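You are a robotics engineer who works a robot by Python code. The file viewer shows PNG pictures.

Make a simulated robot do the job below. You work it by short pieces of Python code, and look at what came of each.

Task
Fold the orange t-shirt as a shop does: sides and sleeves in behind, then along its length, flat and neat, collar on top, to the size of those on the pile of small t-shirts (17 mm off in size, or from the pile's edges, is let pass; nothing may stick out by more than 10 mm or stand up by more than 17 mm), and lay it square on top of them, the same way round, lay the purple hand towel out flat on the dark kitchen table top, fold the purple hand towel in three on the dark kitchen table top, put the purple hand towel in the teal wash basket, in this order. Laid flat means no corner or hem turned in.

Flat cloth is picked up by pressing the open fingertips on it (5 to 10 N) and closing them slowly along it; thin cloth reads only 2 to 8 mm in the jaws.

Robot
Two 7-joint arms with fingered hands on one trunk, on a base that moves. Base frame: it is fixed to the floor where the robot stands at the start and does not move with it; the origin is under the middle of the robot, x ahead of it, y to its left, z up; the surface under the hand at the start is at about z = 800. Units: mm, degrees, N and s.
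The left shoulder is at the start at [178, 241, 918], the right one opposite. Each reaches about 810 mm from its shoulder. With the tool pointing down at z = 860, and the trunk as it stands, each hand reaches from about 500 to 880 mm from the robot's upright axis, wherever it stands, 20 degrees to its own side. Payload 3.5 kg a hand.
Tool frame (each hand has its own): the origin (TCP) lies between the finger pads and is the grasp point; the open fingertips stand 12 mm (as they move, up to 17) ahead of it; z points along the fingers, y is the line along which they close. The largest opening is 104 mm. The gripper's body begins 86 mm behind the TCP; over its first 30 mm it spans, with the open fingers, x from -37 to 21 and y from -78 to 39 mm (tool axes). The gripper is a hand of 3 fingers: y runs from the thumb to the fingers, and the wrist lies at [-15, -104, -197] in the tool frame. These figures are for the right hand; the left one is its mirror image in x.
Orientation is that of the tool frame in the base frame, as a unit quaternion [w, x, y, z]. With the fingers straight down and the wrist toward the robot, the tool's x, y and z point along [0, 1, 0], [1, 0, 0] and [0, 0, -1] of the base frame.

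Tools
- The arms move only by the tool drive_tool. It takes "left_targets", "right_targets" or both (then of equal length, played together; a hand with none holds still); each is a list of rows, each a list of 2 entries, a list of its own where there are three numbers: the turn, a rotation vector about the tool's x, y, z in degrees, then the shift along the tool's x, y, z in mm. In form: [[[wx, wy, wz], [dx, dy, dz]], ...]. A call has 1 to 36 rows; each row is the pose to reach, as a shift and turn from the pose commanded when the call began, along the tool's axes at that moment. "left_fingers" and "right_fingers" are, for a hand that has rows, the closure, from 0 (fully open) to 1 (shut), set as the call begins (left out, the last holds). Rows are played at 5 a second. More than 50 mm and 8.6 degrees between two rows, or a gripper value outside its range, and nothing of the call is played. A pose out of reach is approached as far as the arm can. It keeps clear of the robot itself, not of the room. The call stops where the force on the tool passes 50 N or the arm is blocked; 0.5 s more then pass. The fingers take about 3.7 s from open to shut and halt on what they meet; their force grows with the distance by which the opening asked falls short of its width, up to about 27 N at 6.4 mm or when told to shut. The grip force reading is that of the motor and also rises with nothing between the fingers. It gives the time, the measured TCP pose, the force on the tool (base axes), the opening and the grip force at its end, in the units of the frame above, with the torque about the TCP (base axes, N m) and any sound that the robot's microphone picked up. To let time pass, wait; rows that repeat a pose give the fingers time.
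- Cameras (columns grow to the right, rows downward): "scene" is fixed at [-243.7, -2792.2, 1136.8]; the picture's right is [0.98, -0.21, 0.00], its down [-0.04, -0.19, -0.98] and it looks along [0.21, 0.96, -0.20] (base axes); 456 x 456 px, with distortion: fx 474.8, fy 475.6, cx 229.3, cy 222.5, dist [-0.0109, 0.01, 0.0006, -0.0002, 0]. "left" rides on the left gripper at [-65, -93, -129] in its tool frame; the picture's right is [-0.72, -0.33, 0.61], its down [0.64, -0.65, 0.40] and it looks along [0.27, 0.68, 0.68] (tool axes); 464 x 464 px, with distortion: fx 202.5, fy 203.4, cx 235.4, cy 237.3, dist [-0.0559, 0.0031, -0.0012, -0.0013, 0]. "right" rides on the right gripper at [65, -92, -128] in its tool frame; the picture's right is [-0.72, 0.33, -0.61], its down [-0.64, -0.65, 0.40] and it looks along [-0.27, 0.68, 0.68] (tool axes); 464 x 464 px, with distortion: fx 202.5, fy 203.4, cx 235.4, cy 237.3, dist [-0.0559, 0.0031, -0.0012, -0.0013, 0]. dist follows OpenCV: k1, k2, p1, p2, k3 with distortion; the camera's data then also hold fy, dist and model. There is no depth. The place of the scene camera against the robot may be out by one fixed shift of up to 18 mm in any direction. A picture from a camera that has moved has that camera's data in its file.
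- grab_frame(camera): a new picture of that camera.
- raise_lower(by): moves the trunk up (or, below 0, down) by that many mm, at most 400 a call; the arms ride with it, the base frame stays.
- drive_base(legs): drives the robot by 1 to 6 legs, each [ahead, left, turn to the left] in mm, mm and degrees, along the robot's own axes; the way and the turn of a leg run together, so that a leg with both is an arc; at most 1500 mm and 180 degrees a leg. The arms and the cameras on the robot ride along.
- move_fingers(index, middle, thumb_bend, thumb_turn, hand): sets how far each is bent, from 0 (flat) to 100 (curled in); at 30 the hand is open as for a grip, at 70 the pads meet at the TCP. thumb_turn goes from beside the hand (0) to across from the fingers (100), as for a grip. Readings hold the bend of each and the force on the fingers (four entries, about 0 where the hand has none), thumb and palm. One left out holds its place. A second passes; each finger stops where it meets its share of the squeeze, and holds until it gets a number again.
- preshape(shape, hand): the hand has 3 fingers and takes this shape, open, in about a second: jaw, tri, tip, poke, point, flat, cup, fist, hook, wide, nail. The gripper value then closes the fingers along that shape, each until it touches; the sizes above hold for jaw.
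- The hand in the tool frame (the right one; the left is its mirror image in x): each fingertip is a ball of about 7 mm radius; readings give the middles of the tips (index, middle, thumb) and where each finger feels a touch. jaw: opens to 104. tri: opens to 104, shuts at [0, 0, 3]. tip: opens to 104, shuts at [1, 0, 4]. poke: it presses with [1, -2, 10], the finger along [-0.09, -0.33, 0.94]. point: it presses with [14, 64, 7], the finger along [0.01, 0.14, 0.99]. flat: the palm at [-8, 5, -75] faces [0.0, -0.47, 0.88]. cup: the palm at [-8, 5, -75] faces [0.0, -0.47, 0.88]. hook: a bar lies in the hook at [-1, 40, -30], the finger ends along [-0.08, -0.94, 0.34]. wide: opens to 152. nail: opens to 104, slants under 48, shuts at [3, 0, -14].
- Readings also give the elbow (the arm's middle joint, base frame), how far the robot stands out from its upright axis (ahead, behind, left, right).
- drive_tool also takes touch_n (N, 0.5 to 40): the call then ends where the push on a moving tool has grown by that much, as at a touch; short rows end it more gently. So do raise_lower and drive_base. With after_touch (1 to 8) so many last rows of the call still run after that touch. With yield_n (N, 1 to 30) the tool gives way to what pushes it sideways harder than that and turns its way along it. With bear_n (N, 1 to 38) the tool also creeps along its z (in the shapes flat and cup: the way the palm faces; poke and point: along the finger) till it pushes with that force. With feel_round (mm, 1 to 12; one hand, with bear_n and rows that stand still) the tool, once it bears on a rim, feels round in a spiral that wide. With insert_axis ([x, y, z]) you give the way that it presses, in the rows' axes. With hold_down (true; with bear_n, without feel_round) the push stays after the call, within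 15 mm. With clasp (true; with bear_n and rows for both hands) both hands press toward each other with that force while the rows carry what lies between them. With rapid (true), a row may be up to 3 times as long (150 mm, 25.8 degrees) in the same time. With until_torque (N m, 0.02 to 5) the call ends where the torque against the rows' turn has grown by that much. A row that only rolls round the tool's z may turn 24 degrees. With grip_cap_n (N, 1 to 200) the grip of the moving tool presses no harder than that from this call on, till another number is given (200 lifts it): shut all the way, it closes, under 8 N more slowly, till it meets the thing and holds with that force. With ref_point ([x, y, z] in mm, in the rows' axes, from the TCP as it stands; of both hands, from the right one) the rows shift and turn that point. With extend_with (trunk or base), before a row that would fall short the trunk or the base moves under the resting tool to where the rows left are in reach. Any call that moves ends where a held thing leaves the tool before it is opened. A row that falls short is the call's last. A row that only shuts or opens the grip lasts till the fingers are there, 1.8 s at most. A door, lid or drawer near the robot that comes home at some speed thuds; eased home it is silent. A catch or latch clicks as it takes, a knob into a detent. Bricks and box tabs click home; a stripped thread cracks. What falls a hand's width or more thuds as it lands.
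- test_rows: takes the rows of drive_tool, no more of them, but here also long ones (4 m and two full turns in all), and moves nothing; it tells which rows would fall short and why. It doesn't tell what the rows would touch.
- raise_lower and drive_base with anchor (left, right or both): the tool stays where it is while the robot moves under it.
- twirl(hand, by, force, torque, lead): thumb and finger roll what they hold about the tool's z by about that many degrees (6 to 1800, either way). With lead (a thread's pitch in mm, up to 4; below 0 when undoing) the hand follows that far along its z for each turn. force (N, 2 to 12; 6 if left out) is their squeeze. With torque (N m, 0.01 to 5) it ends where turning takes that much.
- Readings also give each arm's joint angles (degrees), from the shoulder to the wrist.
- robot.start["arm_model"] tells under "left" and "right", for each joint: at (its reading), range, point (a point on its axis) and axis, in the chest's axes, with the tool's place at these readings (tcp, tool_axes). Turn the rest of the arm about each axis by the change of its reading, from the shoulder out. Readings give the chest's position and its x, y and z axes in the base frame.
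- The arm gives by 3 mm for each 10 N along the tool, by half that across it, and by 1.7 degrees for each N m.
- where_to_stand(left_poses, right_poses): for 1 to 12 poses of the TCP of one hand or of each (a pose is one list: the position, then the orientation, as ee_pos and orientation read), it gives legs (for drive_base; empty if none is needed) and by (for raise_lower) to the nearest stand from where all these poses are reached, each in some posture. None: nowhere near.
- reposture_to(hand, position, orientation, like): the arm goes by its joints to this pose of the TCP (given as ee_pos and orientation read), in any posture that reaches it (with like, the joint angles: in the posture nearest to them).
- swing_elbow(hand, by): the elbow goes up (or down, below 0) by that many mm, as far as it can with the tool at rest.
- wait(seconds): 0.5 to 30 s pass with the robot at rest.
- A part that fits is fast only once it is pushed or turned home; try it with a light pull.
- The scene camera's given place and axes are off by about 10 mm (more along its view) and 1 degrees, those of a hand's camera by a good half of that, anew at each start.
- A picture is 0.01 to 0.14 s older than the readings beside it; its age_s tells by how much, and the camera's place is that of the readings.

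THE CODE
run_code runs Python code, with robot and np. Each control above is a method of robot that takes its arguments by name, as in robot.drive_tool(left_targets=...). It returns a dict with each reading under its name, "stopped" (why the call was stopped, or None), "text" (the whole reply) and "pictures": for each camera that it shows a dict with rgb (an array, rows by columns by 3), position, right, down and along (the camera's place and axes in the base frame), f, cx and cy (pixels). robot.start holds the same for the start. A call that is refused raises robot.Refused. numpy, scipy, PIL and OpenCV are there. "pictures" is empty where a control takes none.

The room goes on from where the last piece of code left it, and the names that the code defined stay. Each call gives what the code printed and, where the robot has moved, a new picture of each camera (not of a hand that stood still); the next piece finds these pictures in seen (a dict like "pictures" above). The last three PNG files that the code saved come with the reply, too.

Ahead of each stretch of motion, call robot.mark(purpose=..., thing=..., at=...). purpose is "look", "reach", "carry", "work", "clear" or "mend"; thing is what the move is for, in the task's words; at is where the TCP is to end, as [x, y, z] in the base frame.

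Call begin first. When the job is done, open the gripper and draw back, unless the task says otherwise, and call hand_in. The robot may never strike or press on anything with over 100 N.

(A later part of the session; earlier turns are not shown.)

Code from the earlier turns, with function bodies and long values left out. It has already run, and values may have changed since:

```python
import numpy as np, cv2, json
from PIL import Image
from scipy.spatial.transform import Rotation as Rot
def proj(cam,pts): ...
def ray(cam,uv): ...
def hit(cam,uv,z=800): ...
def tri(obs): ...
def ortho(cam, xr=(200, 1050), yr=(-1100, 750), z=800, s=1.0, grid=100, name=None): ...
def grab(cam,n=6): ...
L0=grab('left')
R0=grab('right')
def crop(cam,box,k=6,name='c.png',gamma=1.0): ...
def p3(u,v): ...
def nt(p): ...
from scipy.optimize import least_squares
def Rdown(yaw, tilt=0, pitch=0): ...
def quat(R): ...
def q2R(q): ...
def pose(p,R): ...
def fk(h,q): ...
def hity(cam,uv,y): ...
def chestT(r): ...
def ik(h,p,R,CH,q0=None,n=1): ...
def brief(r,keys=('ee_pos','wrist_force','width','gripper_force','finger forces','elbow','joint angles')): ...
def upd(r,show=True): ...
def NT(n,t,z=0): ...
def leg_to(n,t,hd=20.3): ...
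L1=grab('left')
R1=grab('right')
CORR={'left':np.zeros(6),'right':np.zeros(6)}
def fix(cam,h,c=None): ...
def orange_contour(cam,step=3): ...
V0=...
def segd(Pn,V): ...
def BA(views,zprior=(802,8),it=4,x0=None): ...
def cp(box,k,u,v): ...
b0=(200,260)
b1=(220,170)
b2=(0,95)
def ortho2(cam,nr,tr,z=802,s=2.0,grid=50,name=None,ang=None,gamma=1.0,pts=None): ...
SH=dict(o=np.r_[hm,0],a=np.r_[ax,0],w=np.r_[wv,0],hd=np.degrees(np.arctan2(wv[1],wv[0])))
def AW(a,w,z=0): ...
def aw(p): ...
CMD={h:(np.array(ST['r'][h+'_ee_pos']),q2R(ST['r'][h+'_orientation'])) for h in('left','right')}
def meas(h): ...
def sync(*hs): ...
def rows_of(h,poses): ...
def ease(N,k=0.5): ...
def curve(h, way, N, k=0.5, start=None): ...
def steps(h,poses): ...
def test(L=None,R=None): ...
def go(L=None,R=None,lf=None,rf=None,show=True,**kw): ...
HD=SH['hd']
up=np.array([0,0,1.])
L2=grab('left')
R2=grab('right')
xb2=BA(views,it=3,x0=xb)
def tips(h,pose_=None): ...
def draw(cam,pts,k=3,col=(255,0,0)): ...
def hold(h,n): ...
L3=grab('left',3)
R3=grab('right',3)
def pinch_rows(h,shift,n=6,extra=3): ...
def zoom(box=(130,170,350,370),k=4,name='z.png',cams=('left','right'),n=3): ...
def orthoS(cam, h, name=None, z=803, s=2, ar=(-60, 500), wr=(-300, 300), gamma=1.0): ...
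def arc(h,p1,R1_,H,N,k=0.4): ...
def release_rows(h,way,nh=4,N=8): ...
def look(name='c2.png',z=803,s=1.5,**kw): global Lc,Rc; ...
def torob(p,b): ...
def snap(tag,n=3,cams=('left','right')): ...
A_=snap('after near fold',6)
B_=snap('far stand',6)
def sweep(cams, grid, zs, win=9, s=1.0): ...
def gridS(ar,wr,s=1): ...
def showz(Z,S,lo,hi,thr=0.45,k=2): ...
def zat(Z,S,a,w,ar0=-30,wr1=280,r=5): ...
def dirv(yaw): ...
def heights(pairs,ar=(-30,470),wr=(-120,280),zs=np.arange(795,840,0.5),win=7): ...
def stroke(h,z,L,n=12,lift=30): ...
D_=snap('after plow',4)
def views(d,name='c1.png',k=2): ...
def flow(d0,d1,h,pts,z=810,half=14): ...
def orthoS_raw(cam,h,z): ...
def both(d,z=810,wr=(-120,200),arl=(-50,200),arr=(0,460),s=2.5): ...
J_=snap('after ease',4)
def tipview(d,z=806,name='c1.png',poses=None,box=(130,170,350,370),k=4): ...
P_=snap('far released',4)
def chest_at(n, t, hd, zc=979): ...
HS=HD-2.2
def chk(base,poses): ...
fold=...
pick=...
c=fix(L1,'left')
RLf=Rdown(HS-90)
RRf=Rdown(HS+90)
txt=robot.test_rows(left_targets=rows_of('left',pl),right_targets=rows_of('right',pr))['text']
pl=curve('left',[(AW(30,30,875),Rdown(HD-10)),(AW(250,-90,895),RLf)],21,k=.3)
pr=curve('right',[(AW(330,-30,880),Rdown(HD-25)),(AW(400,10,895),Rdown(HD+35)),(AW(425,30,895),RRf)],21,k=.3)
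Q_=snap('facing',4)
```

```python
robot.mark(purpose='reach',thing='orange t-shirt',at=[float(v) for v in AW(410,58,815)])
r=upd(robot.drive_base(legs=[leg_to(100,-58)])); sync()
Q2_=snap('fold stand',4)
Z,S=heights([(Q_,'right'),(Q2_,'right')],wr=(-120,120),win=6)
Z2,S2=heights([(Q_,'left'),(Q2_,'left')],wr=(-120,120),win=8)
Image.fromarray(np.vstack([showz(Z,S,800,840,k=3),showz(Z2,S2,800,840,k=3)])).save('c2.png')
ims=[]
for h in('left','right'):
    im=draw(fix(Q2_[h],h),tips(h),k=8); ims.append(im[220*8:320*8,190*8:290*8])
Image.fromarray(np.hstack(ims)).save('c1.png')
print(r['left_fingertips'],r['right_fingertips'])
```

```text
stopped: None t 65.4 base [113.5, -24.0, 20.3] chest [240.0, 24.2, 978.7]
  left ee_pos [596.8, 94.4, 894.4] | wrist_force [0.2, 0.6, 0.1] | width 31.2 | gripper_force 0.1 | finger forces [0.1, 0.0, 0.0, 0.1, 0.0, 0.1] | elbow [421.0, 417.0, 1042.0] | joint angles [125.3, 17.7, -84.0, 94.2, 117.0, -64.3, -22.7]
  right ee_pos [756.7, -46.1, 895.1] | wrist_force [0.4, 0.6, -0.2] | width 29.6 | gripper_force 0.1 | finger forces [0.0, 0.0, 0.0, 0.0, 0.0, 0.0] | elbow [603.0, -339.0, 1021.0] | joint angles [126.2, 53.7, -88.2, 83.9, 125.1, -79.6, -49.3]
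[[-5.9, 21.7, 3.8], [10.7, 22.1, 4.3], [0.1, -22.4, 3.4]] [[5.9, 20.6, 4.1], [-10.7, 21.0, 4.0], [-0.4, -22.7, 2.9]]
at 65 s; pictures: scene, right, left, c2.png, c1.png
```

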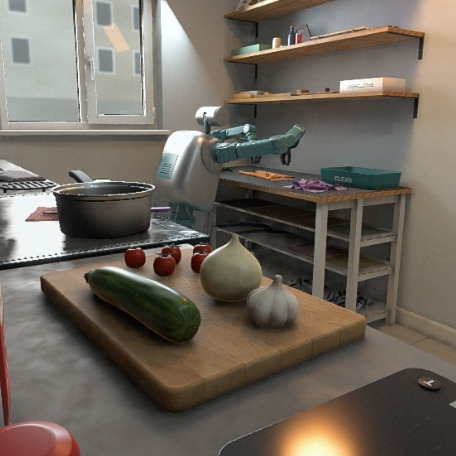

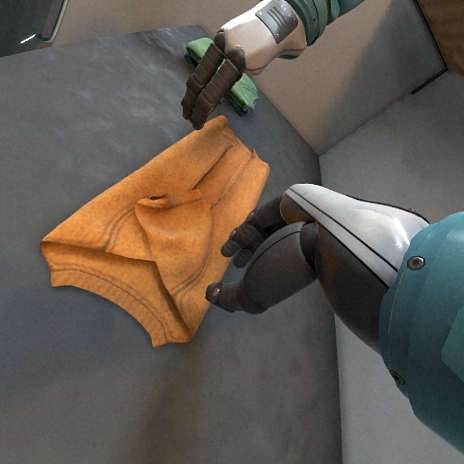

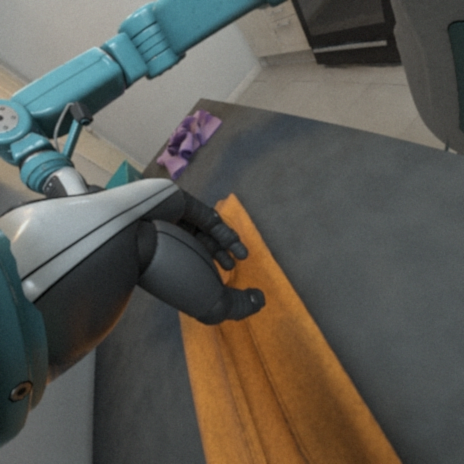

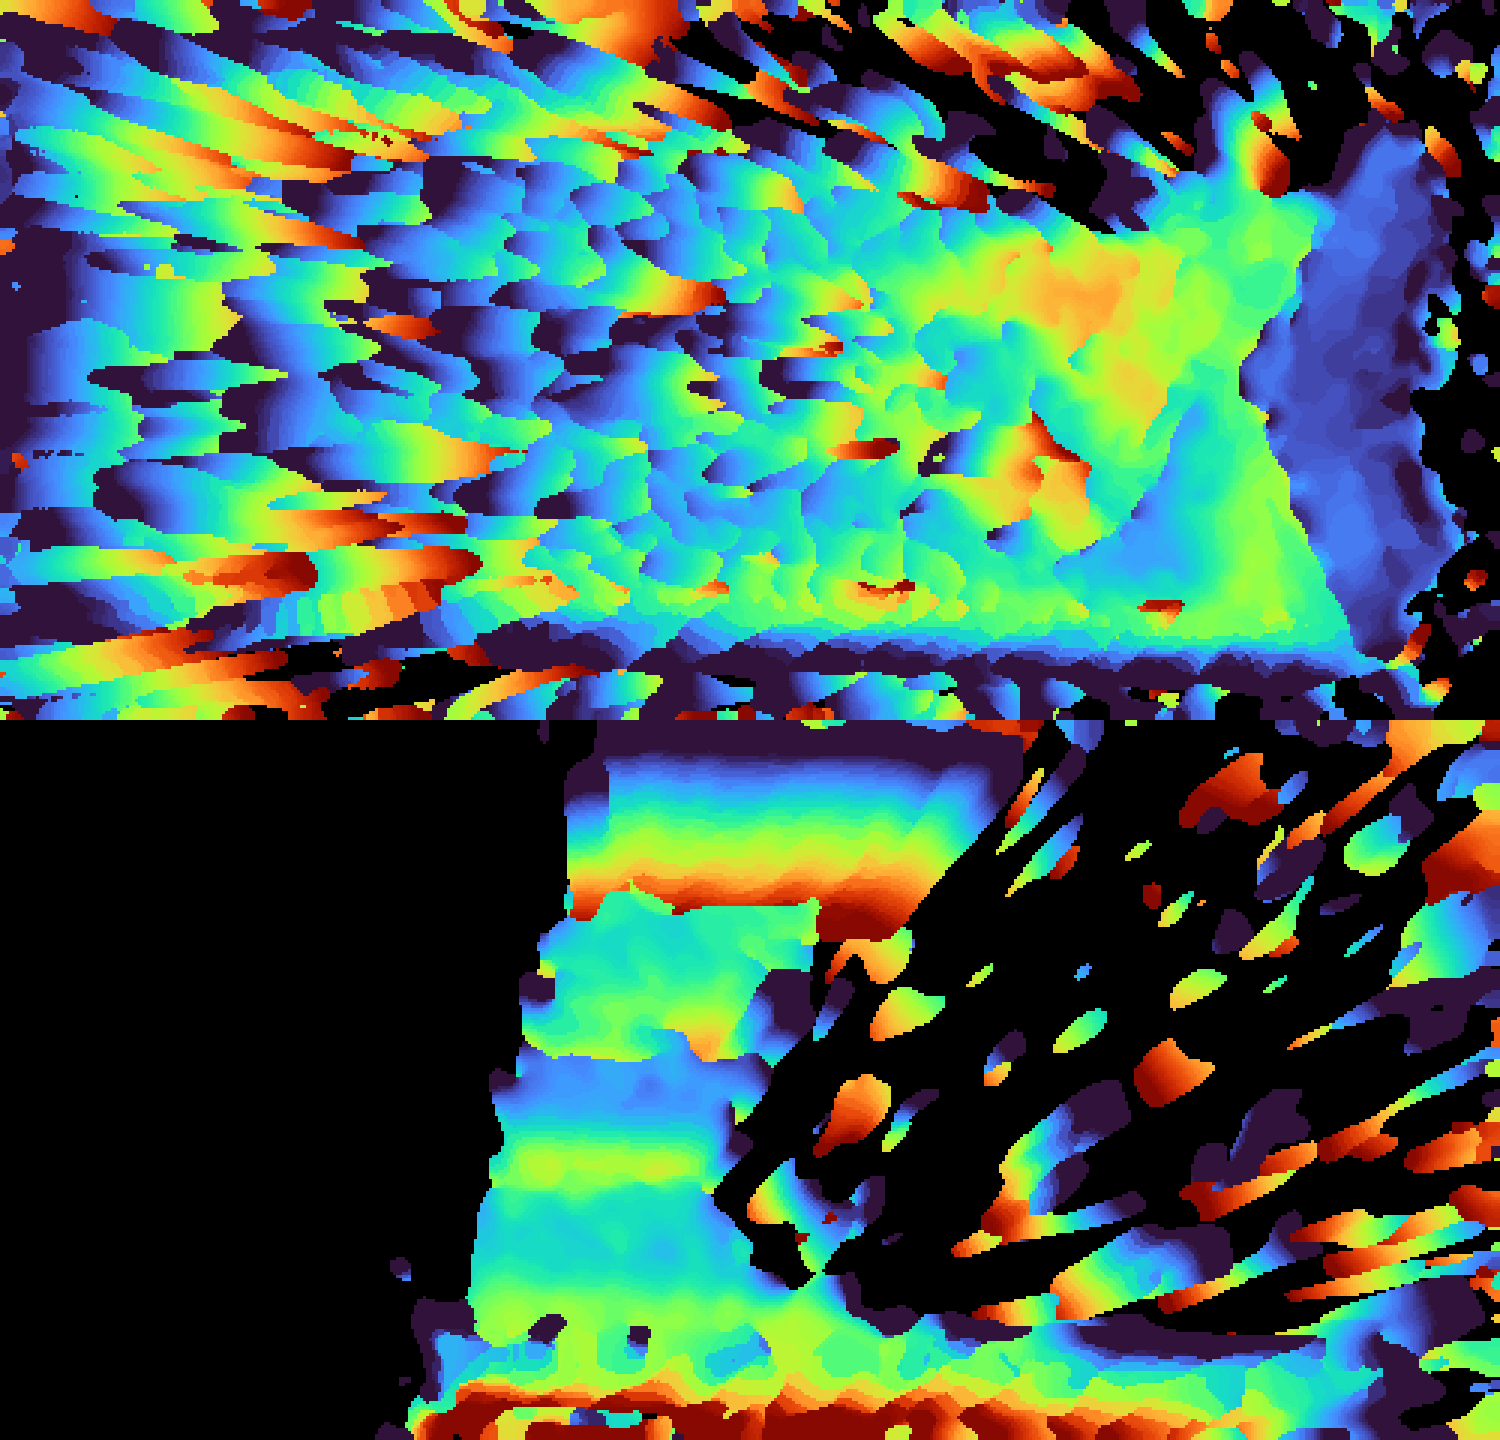

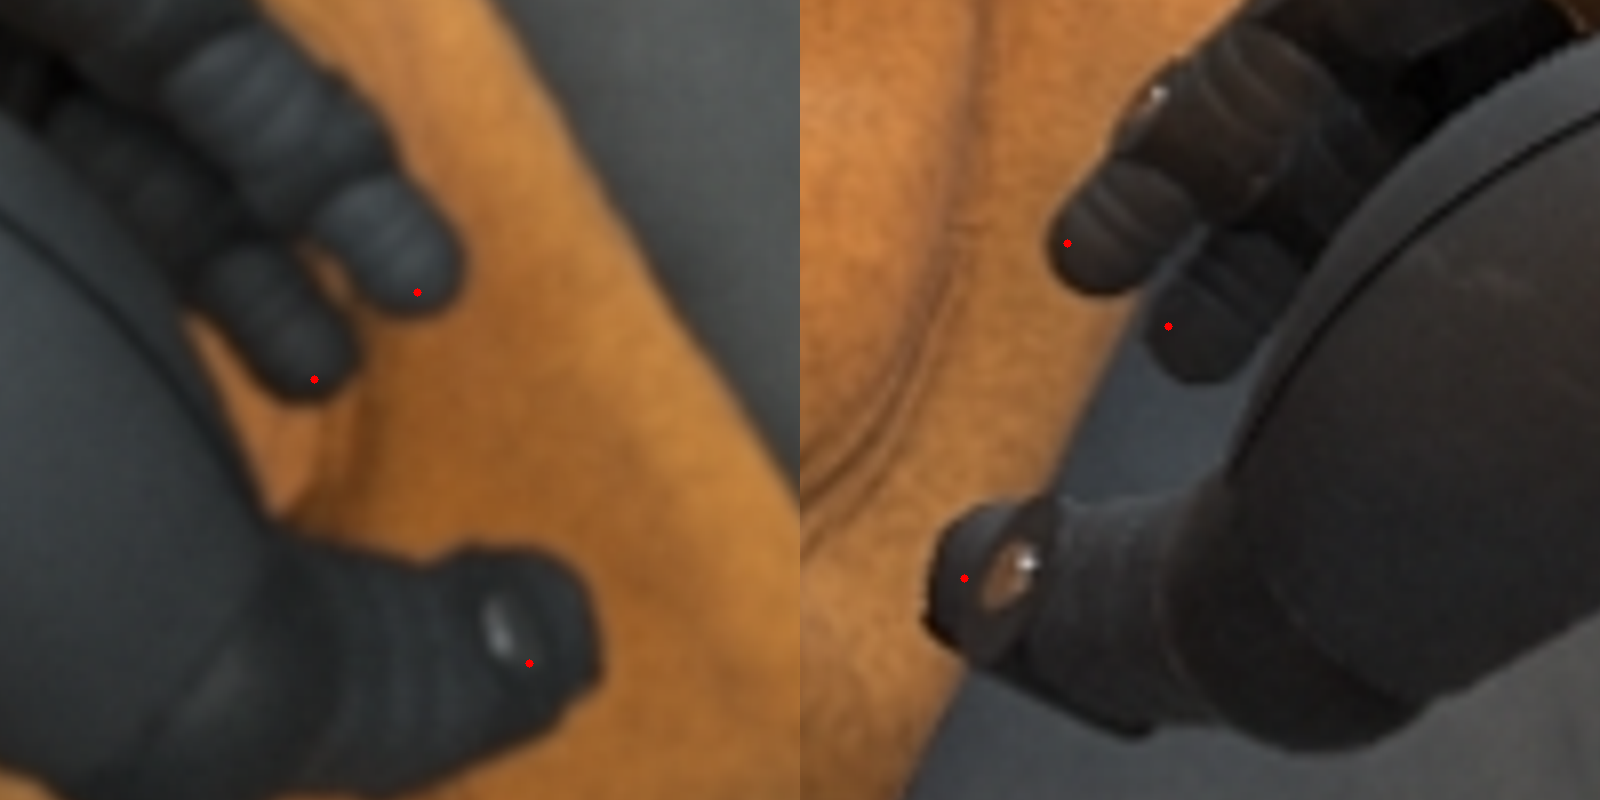

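```python
FT={'left':(Q2_['left'],tips('left')[:2],np.array([cp((190,220),8,408,262),cp((190,220),8,303,349)])),
    'right':(Q2_['right'],tips('right')[:2],np.array([cp((190,220),8,303,241),cp((190,220),8,400,330)]))}
vws=[('left',L0),('right',R0),('left',L1),('right',R1),('left',L2),('right',R2),('left',L3),('right',R3)]
cont=[orange_contour(c) for h,c in vws]
x=xb2.copy()
for k in range(3):
    V=x[13:].reshape(-1,2); sel=[]
    for (h,c),ct in zip(vws,cont):
        Pn=hit(fix(c,h,x[:6] if h=='left' else x[6:12]),ct,x[12])[:,:2]
        D,T,S=segd(Pn,V); e=D.argmin(0); ii=np.arange(len(e)); ok=(D[e,ii]<6)&(T[e,ii]>7); sel.append((ct[ok],e[ok]))
    def f(x):
        V=x[13:].reshape(-1,2);res=[]
        for (h,c),(ct,e) in zip(vws,sel):
            Pn=hit(fix(c,h,x[:6] if h=='left' else x[6:12]),ct,x[12])[:,:2]
            res.append(segd(Pn,V)[2][e,np.arange(len(e))]/5)
        for h,(c,p,uv) in FT.items(): res.append((proj(fix(c,h,x[:6] if h=='left' else x[6:12]),p)-uv).ravel()/0.7)
        return np.concatenate(res+[np.r_[x[:3]/.5,x[3:6]/3,x[6:9]/.5,x[9:12]/3,(x[13:]-V0.ravel())/30]])
    o=least_squares(f,x,loss='soft_l1');x=o.x
print(np.round(x[:13],2),o.fun[-44:-36]*.7)
xb4=x.copy()
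def nearfar(d,h,z,c):
    old=CORR[h].copy();CORR[h]=c; im=orthoS(d[h],h,s=1,z=z).astype(int);CORR[h]=old
    m=(im[...,0]-im[...,2])>45; out=[]
    for a in(200,300,380):
        w=300-np.nonzero(m[150:450,a+60+3])[0]-150; out.append((int(w.min()),int(w.max())) if len(w) else None)
    return out
for d,h in[(P_,'right'),(Q_,'right'),(Q2_,'right'),(Q_,'left'),(P_,'left'),(J_,'right')]:
    print(d['tag'],h,nearfar(d,h,812,CORR[h]),nearfar(d,h,812+x[12]-803,x[:6] if h=='left' else x[6:12]))
```

```text
[ -0.6   0.2  -0.5  -4.1   1.7   4.7  -0.5   0.4  -0.1   4.    3.6  -6.4 799.5] [-0.5 -0.1 -0.4  0.1 -0.6  0.6  0.  -0.1]
far released right [(-91, 87), (-94, 83), (-98, 78)] [(-90, 88), (-93, 84), (-96, 80)]
facing right [(-88, 84), (-91, 57), (-94, 74)] [(-91, 81), (-93, 54), (-96, 71)]
fold stand right [(-88, 84), (-91, 84), (-94, 80)] [(-91, 81), (-93, 81), (-96, 78)]
facing left [(-92, 89), (-97, 83), (-101, -79)] [(-91, 90), (-95, 85), (-98, -76)]
far released left [(15, 90), (83, 85), None] [(15, 90), (85, 85), None]
after ease right [(-88, 150), (-92, 150), (-96, 24)] [(-89, 150), (-93, 150), (-96, 25)]
at 65 s; pictures: none, as the robot has not moved
```

```python
CORR['left']=xb4[:6].copy();CORR['right']=xb4[6:12].copy()
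l0,l1,r0,r1=fix(L0,'left'),fix(L1,'left'),fix(R0,'right'),fix(R1,'right')
pts={'shoulderR':[(l0,cp(b0,5,366,71)),(l1,cp(b1,7,487,104)),(r1,cp(b2,10,330,515))],
'neckR':[(l0,cp(b0,5,268,130)),(l1,cp(b1,7,370,156)),(r1,cp(b2,10,290,355))],
'nearR':[(l0,cp(b0,5,888,468)),(l1,cp(b1,7,922,505))],
'nearL':[(l0,cp(b0,5,488,1001)),(l1,cp(b1,7,350,948))],
'shoulderL':[(l0,cp(b0,5,92,452)),(l1,cp(b1,7,80,472))]}
for k,o in pts.items(): print(k,nt(tri(o)[0]))
gL=(AW(412,-78,0),RLf); gR=(AW(418,57,0),RRf)
pl=curve('left',[(gL[0]+up*875-SH['a']*30,RLf),(gL[0]+up*850,RLf)],8); pr=curve('right',[(gR[0]+up*875,RRf),(gR[0]+up*850,RRf)],8)
extraL=[(gL[0]+up*812,RLf),(AW(215,-71,985),RLf),(AW(30,-64,838),RLf)];extraR=[(gR[0]+up*812,RRf),(AW(220,64,985),RRf),(AW(35,71,838),RRf)]
txt=robot.test_rows(left_targets=rows_of('left',pl+extraL),right_targets=rows_of('right',pr+extraR))['text'];print(txt)
if 'fall short' not in txt:
    r=go(pl,pr)
    T_=snap('shoulder hover',4); tipview(T_,z=803)
    Image.fromarray(np.hstack([orthoS(T_['left'],'left',s=4,z=803,ar=(320,480),wr=(-130,110)),orthoS(T_['right'],'right',s=4,z=803,ar=(320,480),wr=(-130,110))])).save('c2.png')
```

```text
shoulderR [652.7 197.5 833.8]
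neckR [678.5 237.  826.8]
nearR [462.6 194.6 837.3]
nearL [460.  366.3 830.3]
shoulderL [660.1 381.  823.7]
every row is in reach
left fingertips at the last pose, as now bent (base frame): [[568.0, 248.0, 834.0], [585.0, 251.0, 834.0], [565.0, 293.0, 835.0]]
right fingertips at the last pose, as now bent (base frame): [[691.0, 318.0, 834.0], [707.0, 322.0, 834.0], [706.0, 276.0, 835.0]]
stopped: None t 67.5 base [113.5, -23.9, 20.3] chest [240.0, 24.3, 978.9]
  left ee_pos [648.9, -103.4, 849.8] | wrist_force [0.2, 0.3, 0.1] | width 31.2 | gripper_force 0.0 | finger forces [0.0, 0.0, 0.1, 0.0, 0.0, 0.1] | elbow [470.0, 222.0, 1023.0] | joint angles [122.7, -21.1, -87.8, 56.7, 112.9, -59.5, -23.4]
  right ee_pos [781.9, -76.0, 849.4] | wrist_force [-0.1, -0.3, 0.1] | width 29.6 | gripper_force 0.0 | finger forces [0.0, 0.0, 0.1, 0.0, 0.0, 0.0] | elbow [602.0, -347.0, 1000.0] | joint angles [120.1, 55.7, -87.9, 79.5, 123.9, -79.0, -57.8]
left [[433.49123028554715, -84.9241838481794], [434.5058809588038, -68.34853074596472], [389.64341071173556, -77.29696871555423]]
right [[397.18107661609156, 52.42016060665577], [397.4950226650587, 69.02177996612645], [440.7115262835609, 56.850536987906374]]
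at 67 s; pictures: scene, right, left, c1.png, c2.png
```

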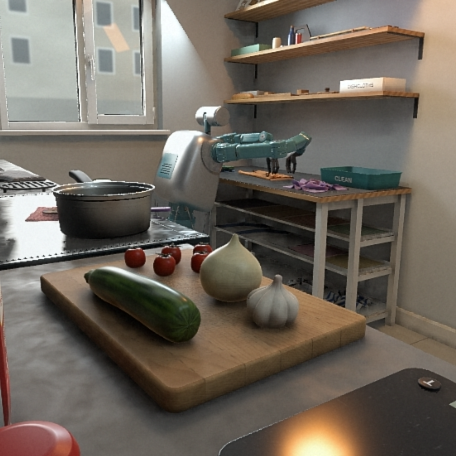

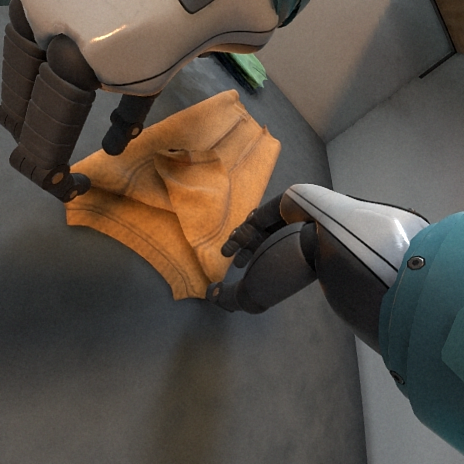

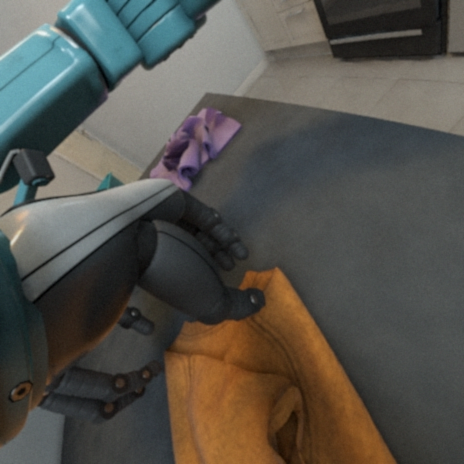

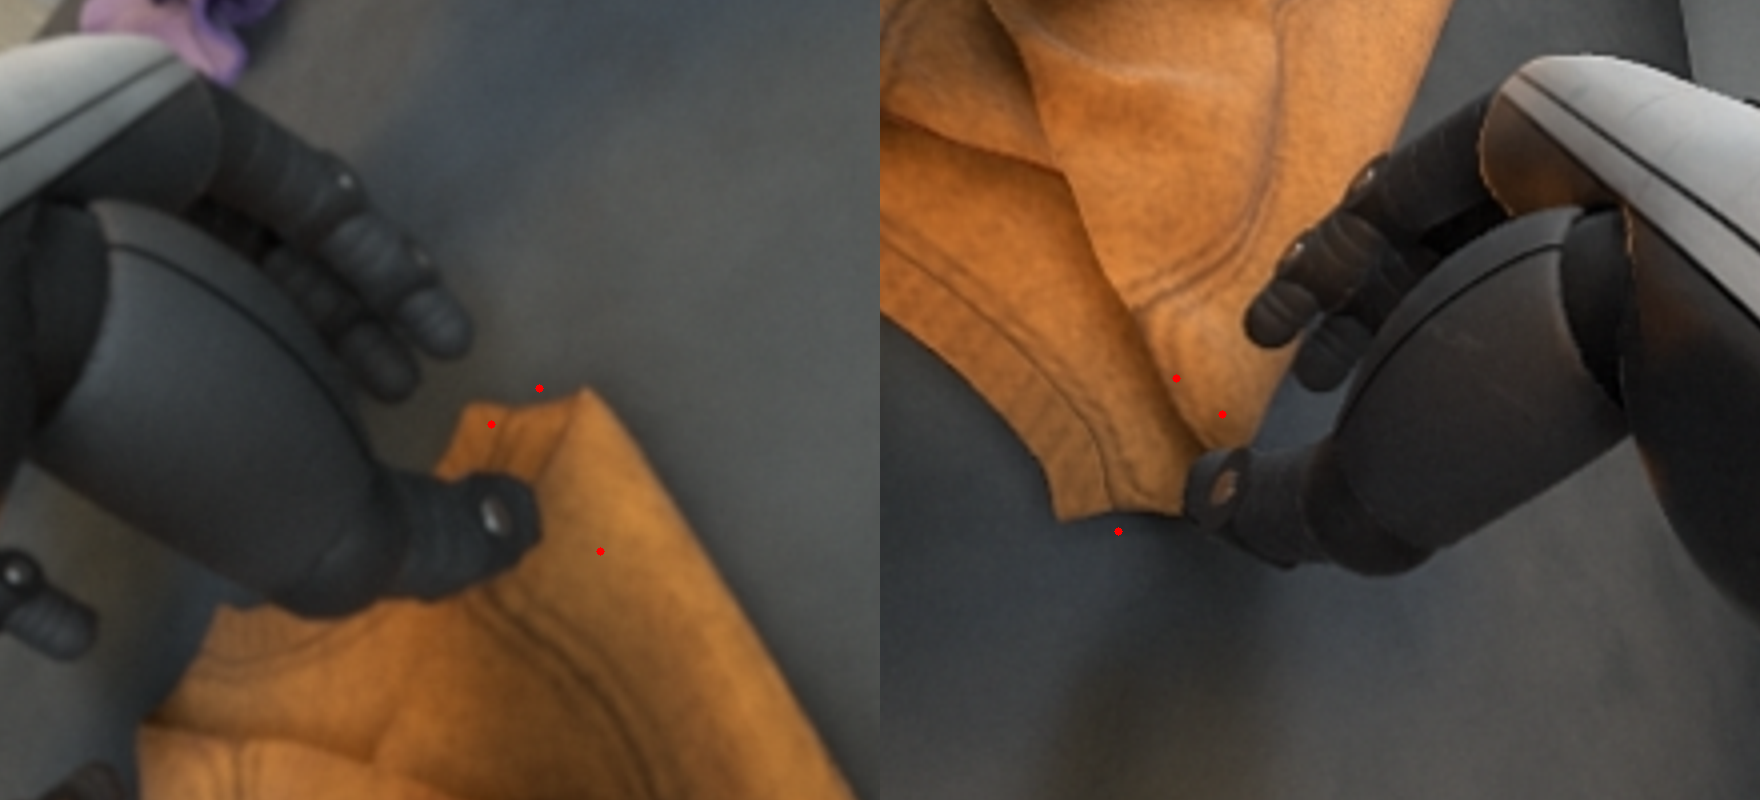

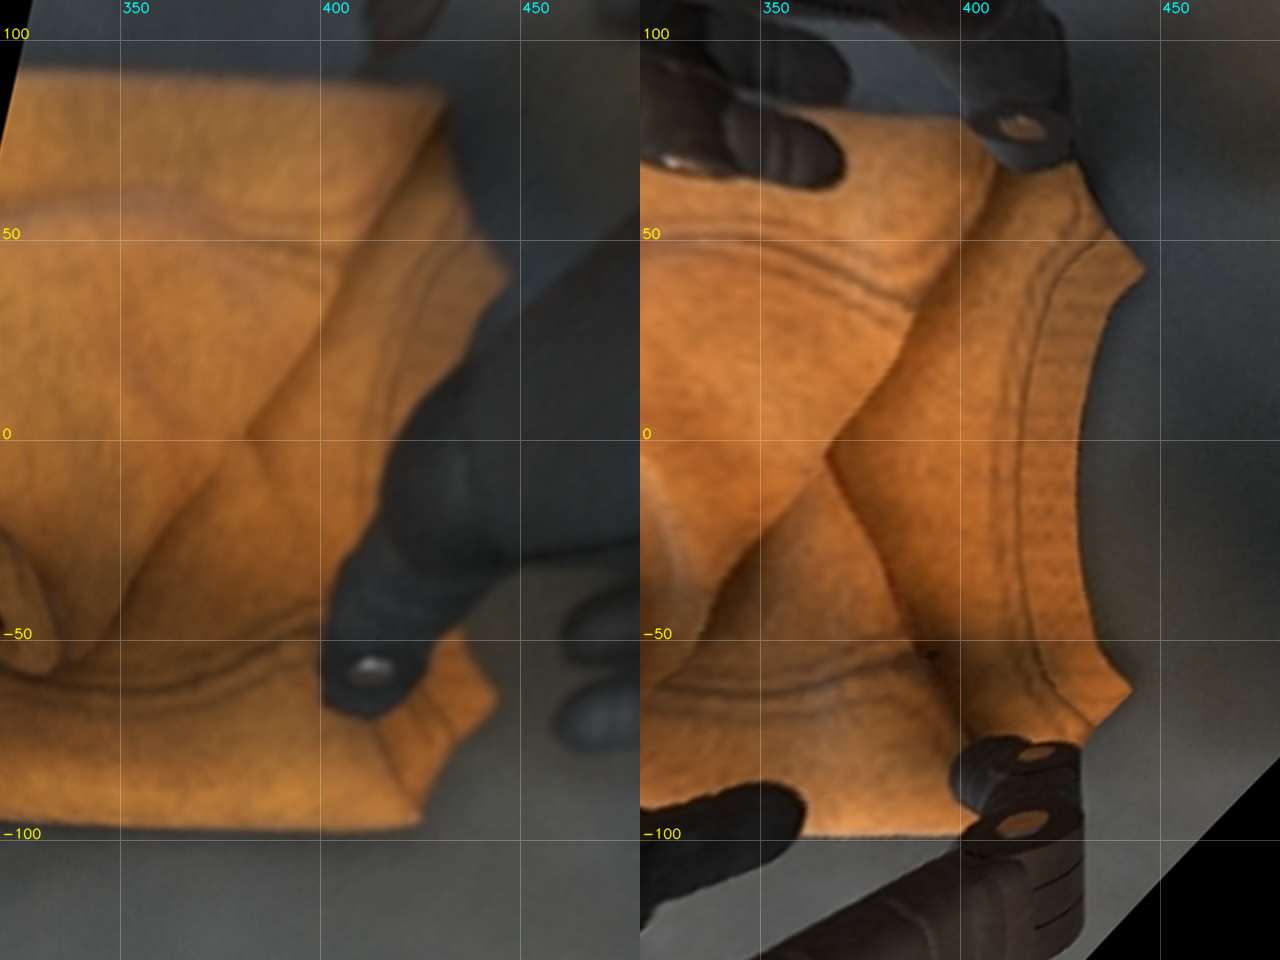

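```python
gL=(AW(409.5,-79.5,817),RLf); gR=(AW(413,59,817),RRf)
r=go(curve('left',[gL],4),curve('right',[gR],4),lf=0.68,rf=0.66,show=False)
r=go(hold('left',5),hold('right',5),bear_n=6)
robot.mark(purpose='work',thing='orange t-shirt',at=[float(v) for v in CMD['right'][0]])
r=go(pinch_rows('left',-13,6,2),pinch_rows('right',15,6,2),lf=1,rf=1,bear_n=6)
print(r['left_fingertips'],r['right_fingertips'])
for h in('left','right'): print(h,aw(meas(h)[0]),aw(tips(h)).tolist())
U_=snap('shoulder pinch',4); views(U_)
Image.fromarray(np.hstack([orthoS(U_['left'],'left',s=4,z=803,ar=(320,480),wr=(-130,110)),orthoS(U_['right'],'right',s=4,z=803,ar=(320,480),wr=(-130,110))])).save('c2.png')
```

```text
stopped: None t 70.0 base [113.5, -23.9, 20.2] chest [239.2, 24.2, 979.1]
  left ee_pos [646.2, -101.6, 814.8] | wrist_force [0.8, 0.6, 5.7] | width 32.4 | gripper_force 0.1 | finger forces [0.0, 0.1, 0.0, 0.1, 0.0, 0.1] | elbow [474.0, 229.0, 1004.0] | joint angles [118.8, -20.0, -90.2, 59.9, 109.7, -56.2, -22.3]
  right ee_pos [782.0, -70.1, 814.2] | wrist_force [-0.9, -0.8, 6.4] | width 36.4 | gripper_force 0.1 | finger forces [0.1, 0.0, 0.0, 0.1, 0.1, 0.0] | elbow [603.0, -347.0, 984.0] | joint angles [115.4, 55.9, -87.8, 80.7, 122.6, -74.8, -59.5]
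stopped: None t 72.2 base [113.5, -23.9, 20.3] chest [239.3, 24.3, 979.0]
  left ee_pos [643.5, -88.8, 815.4] | wrist_force [1.4, 0.8, 4.8] | width 0.0 | gripper_force 27.3 | finger forces [0.1, 0.0, 0.0, 0.0, 0.0, 0.0] | elbow [475.0, 245.0, 1004.0] | joint angles [118.7, -17.0, -90.1, 63.9, 109.1, -55.8, -21.2]
  right ee_pos [778.1, -55.1, 815.0] | wrist_force [-0.9, 2.2, 6.9] | width 0.0 | gripper_force 14.6 | finger forces [0.1, 0.0, 0.0, 0.1, 0.0, 0.0] | elbow [606.0, -341.0, 984.0] | joint angles [115.4, 54.5, -87.6, 81.7, 121.9, -73.7, -57.3]
[[-6.2, 2.7, 4.8], [6.9, 1.8, 4.2], [-0.1, -9.4, 4.3]] [[5.6, 2.2, 4.0], [-11.4, 3.4, 4.7], [-0.1, -12.0, 3.5]]
left [396.5 -79.9 815.4] [[399.0282503937233, -86.16937576402596, 810.5714632893959], [398.6093731457723, -73.04872375721133, 811.2445403780112], [387.1596232521904, -79.63085426889603, 811.0748780617193]]
right [396.8  58.9 815. ] [[394.370909920935, 53.367171302239335, 810.9865914753154], [393.8654165326654, 70.4052464307317, 810.3713904104045], [408.7952162238765, 58.47787623777674, 811.4338975682733]]
at 72 s; pictures: scene, right, left, c1.png, c2.png
```

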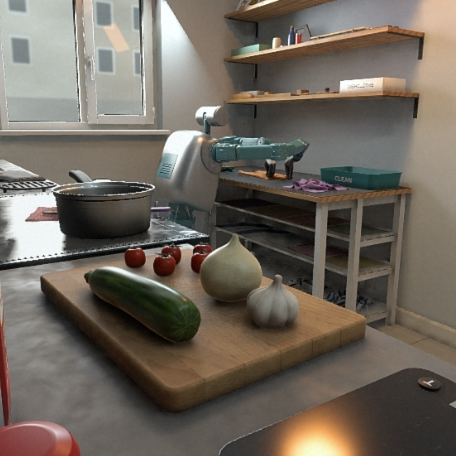

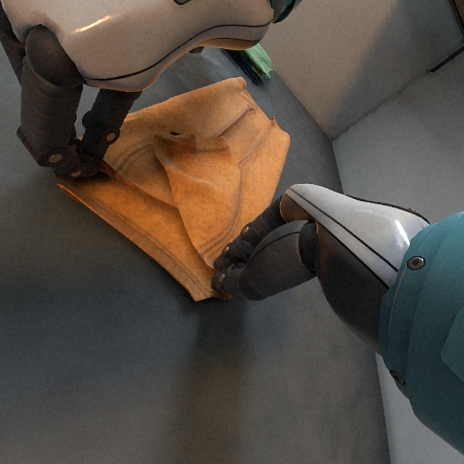

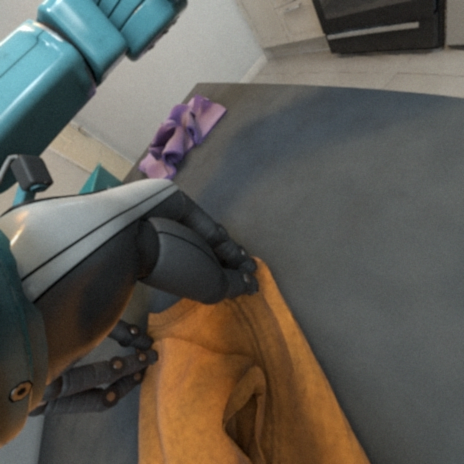

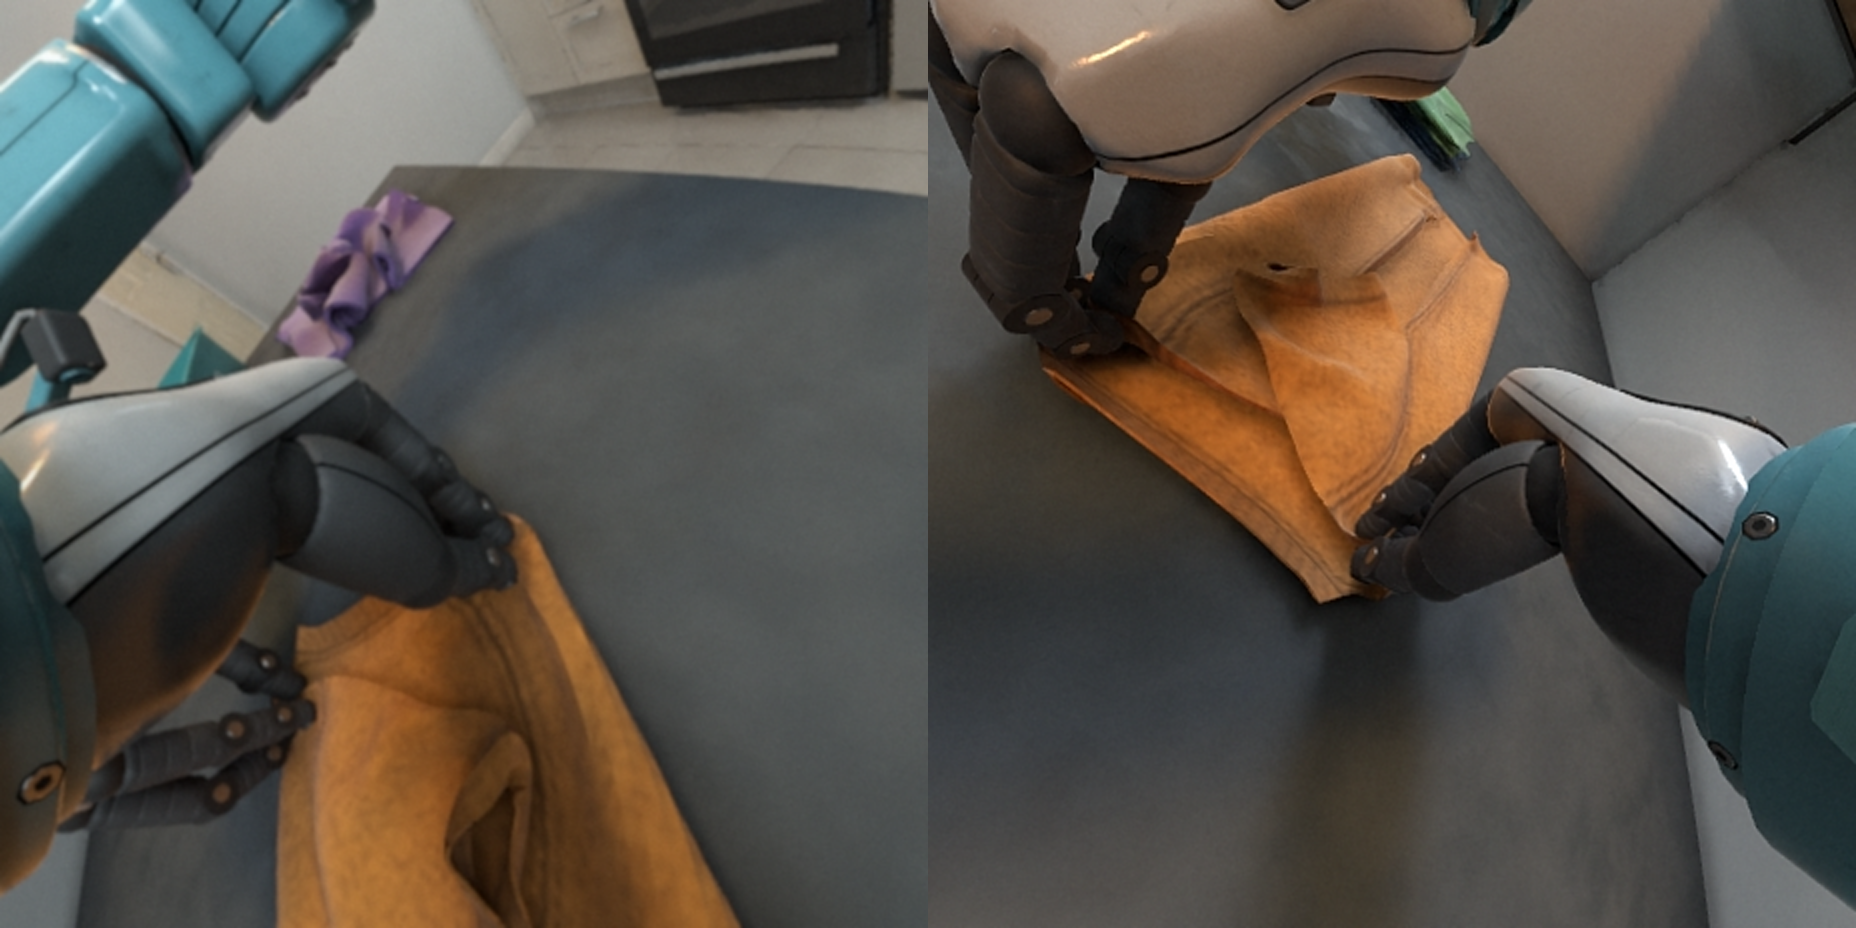

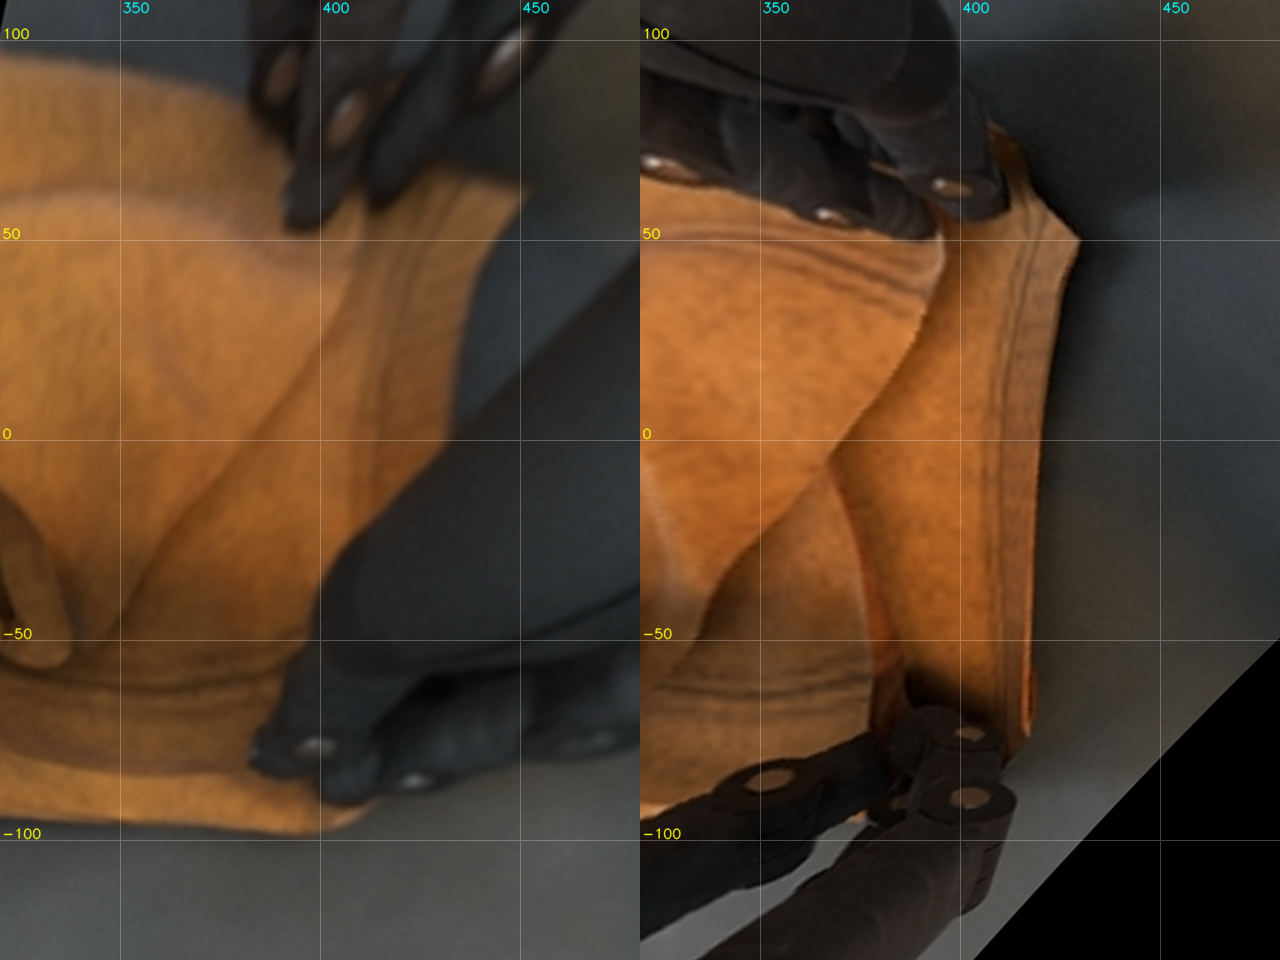

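```python
AL=arc('left',AW(42,-66,842),RLf,140,24); AR=arc('right',AW(50,72,842),RRf,140,24)
print(steps('left',AL),steps('right',AR))
txt=robot.test_rows(left_targets=rows_of('left',AL),right_targets=rows_of('right',AR))['text'];print(txt)
robot.mark(purpose='work',thing='orange t-shirt',at=[float(v) for v in AR[-1][0]])
r=go(AL[:7],AR[:7]); sync()
V_=snap('len arc',3); views(V_)
print(aw(meas('left')[0]),aw(meas('right')[0]))
```

```text
(np.float64(24.660562741802945), np.float64(0.01909019319346132)) (np.float64(24.174511237752412), np.float64(0.02245465287359968))
every row is in reach
left fingertips at the last pose, as now bent (base frame): [[567.0, 254.0, 837.0], [579.0, 258.0, 836.0], [570.0, 267.0, 837.0]]
right fingertips at the last pose, as now bent (base frame): [[699.0, 285.0, 831.0], [716.0, 288.0, 830.0], [708.0, 271.0, 832.0]]
stopped: None t 74.3 base [113.5, -23.9, 20.3] chest [239.8, 24.1, 979.2]
  left ee_pos [630.5, -22.4, 918.6] | wrist_force [0.3, -0.2, -1.6] | width 0.0 | gripper_force 27.2 | finger forces [0.0, 0.1, 0.1, 0.1, 0.1, 0.0] | elbow [458.0, 302.0, 1066.0] | joint angles [129.9, -5.1, -84.8, 71.8, 118.9, -64.0, -21.3]
  right ee_pos [765.4, 9.5, 915.7] | wrist_force [0.3, 0.1, -0.8] | width 0.0 | gripper_force 27.1 | finger forces [0.0, 0.0, 0.0, 0.0, 0.1, 0.0] | elbow [623.0, -288.0, 1031.0] | joint angles [125.6, 43.2, -84.7, 75.6, 123.1, -80.9, -46.2]
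  ! right off by [ 1.1 -0.4 -4.5]
[329.  -76.3 918.6] [331.1  62.4 915.7]
at 74 s; pictures: scene, right, left, c1.png
```

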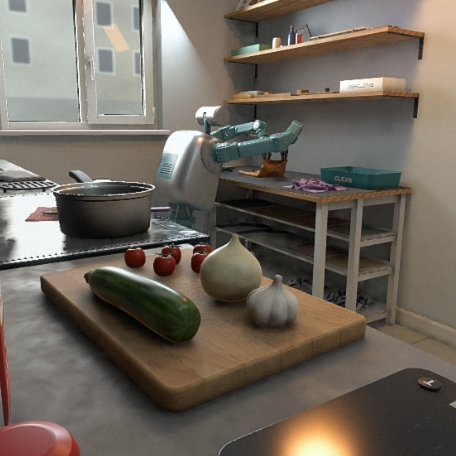

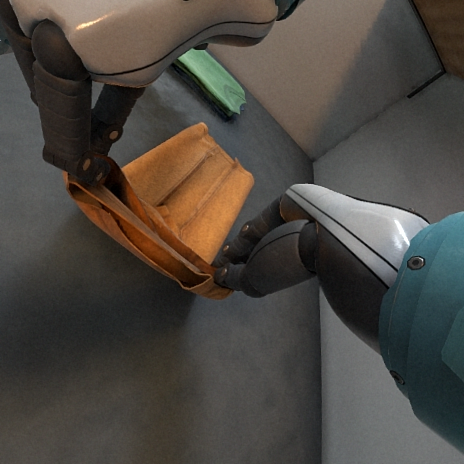

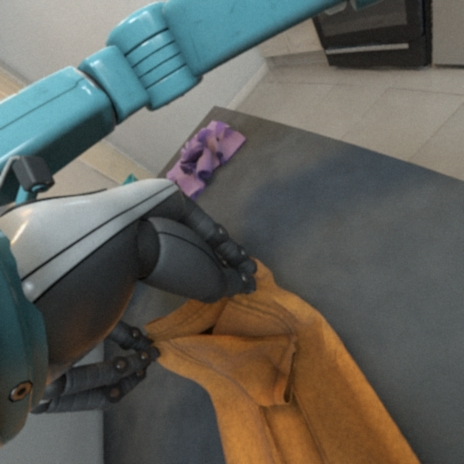

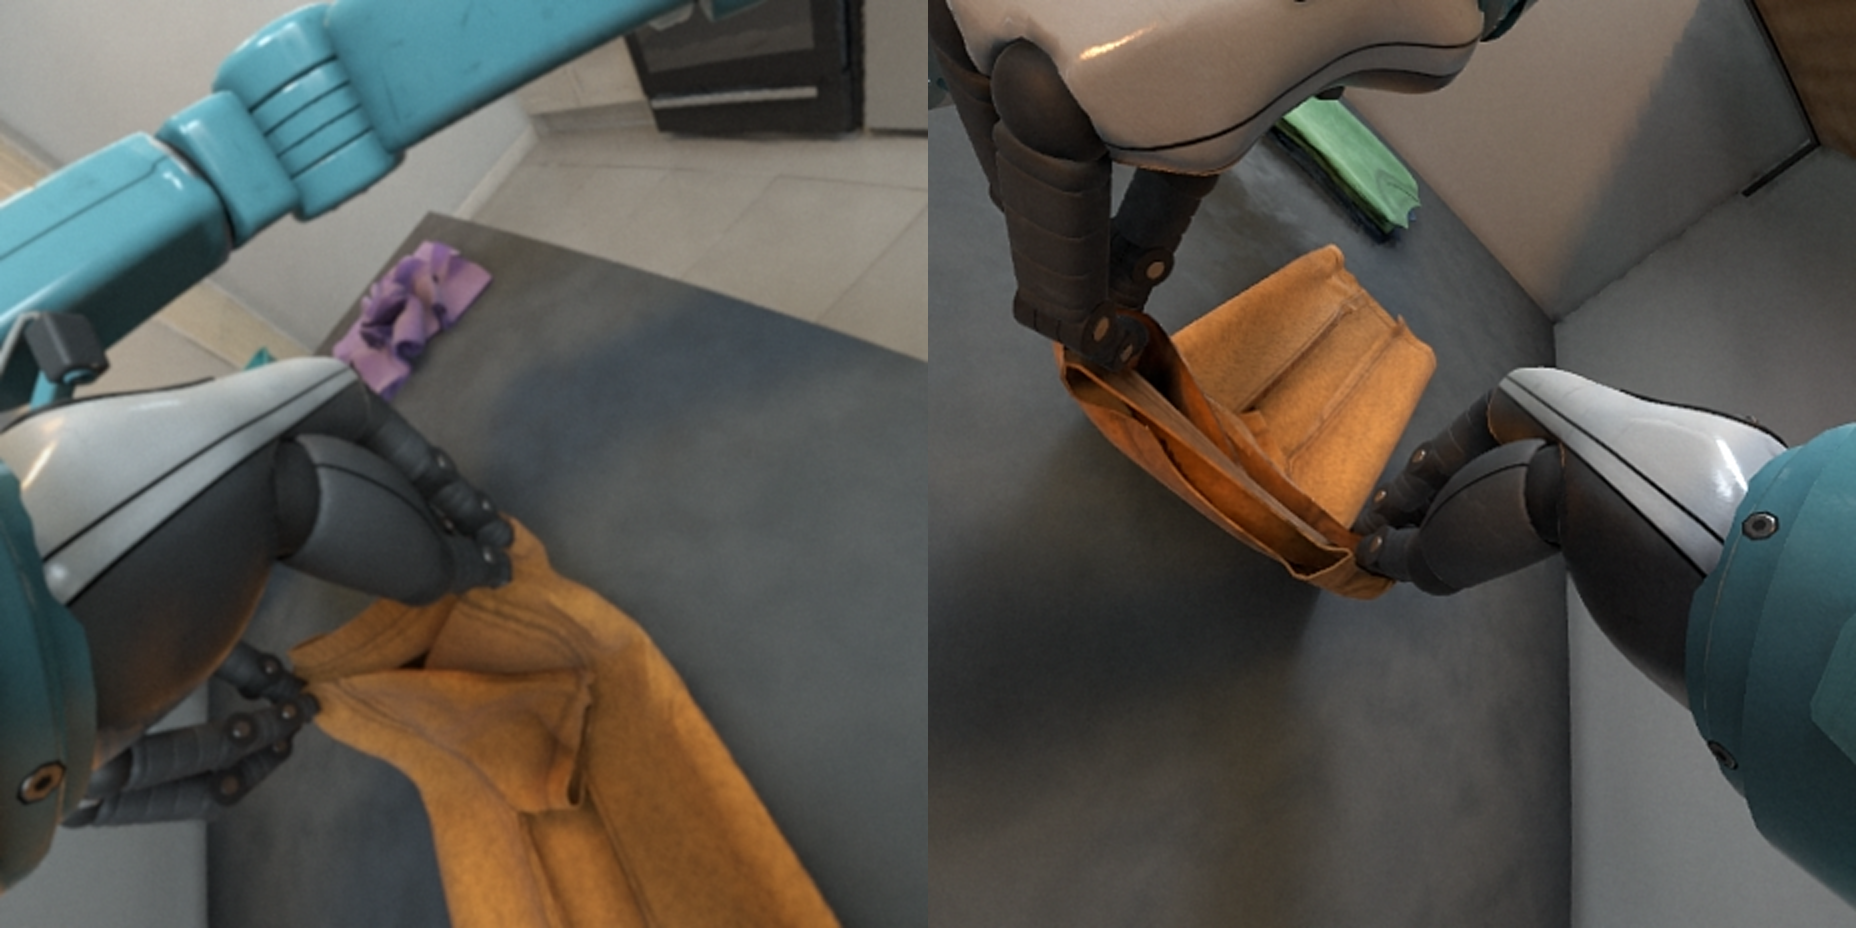

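```python
r=go(AL[7:],AR[7:]); sync()
W_=snap('len laid',4); views(W_)
print(aw(meas('left')[0]),aw(meas('right')[0]))
both(W_,z=815,wr=(-130,130),arl=(-60,270),arr=(-60,270))
```

```text
stopped: None t 78.3 base [113.5, -23.9, 20.2] chest [239.9, 24.1, 978.9]
  left ee_pos [571.3, 258.9, 840.8] | wrist_force [1.2, -0.1, -0.1] | width 0.0 | gripper_force 27.8 | finger forces [0.1, 0.0, 0.0, 0.0, 0.1, 0.0] | elbow [332.0, 514.0, 994.0] | joint angles [116.6, 43.4, -83.6, 101.8, 119.2, -70.1, -41.8]
  right ee_pos [705.8, 284.3, 840.9] | wrist_force [-0.1, -0.1, -0.1] | width 0.0 | gripper_force 27.1 | finger forces [0.0, 0.0, 0.1, 0.0, 0.0, 0.1] | elbow [609.0, -59.0, 1010.0] | joint angles [119.3, -1.0, -89.6, 45.9, 117.0, -65.1, -38.2]
[ 41.7 -64.8 840.8] [ 50.   71.8 840.9]
at 78 s; pictures: scene, right, left, c1.png, c2.png
```

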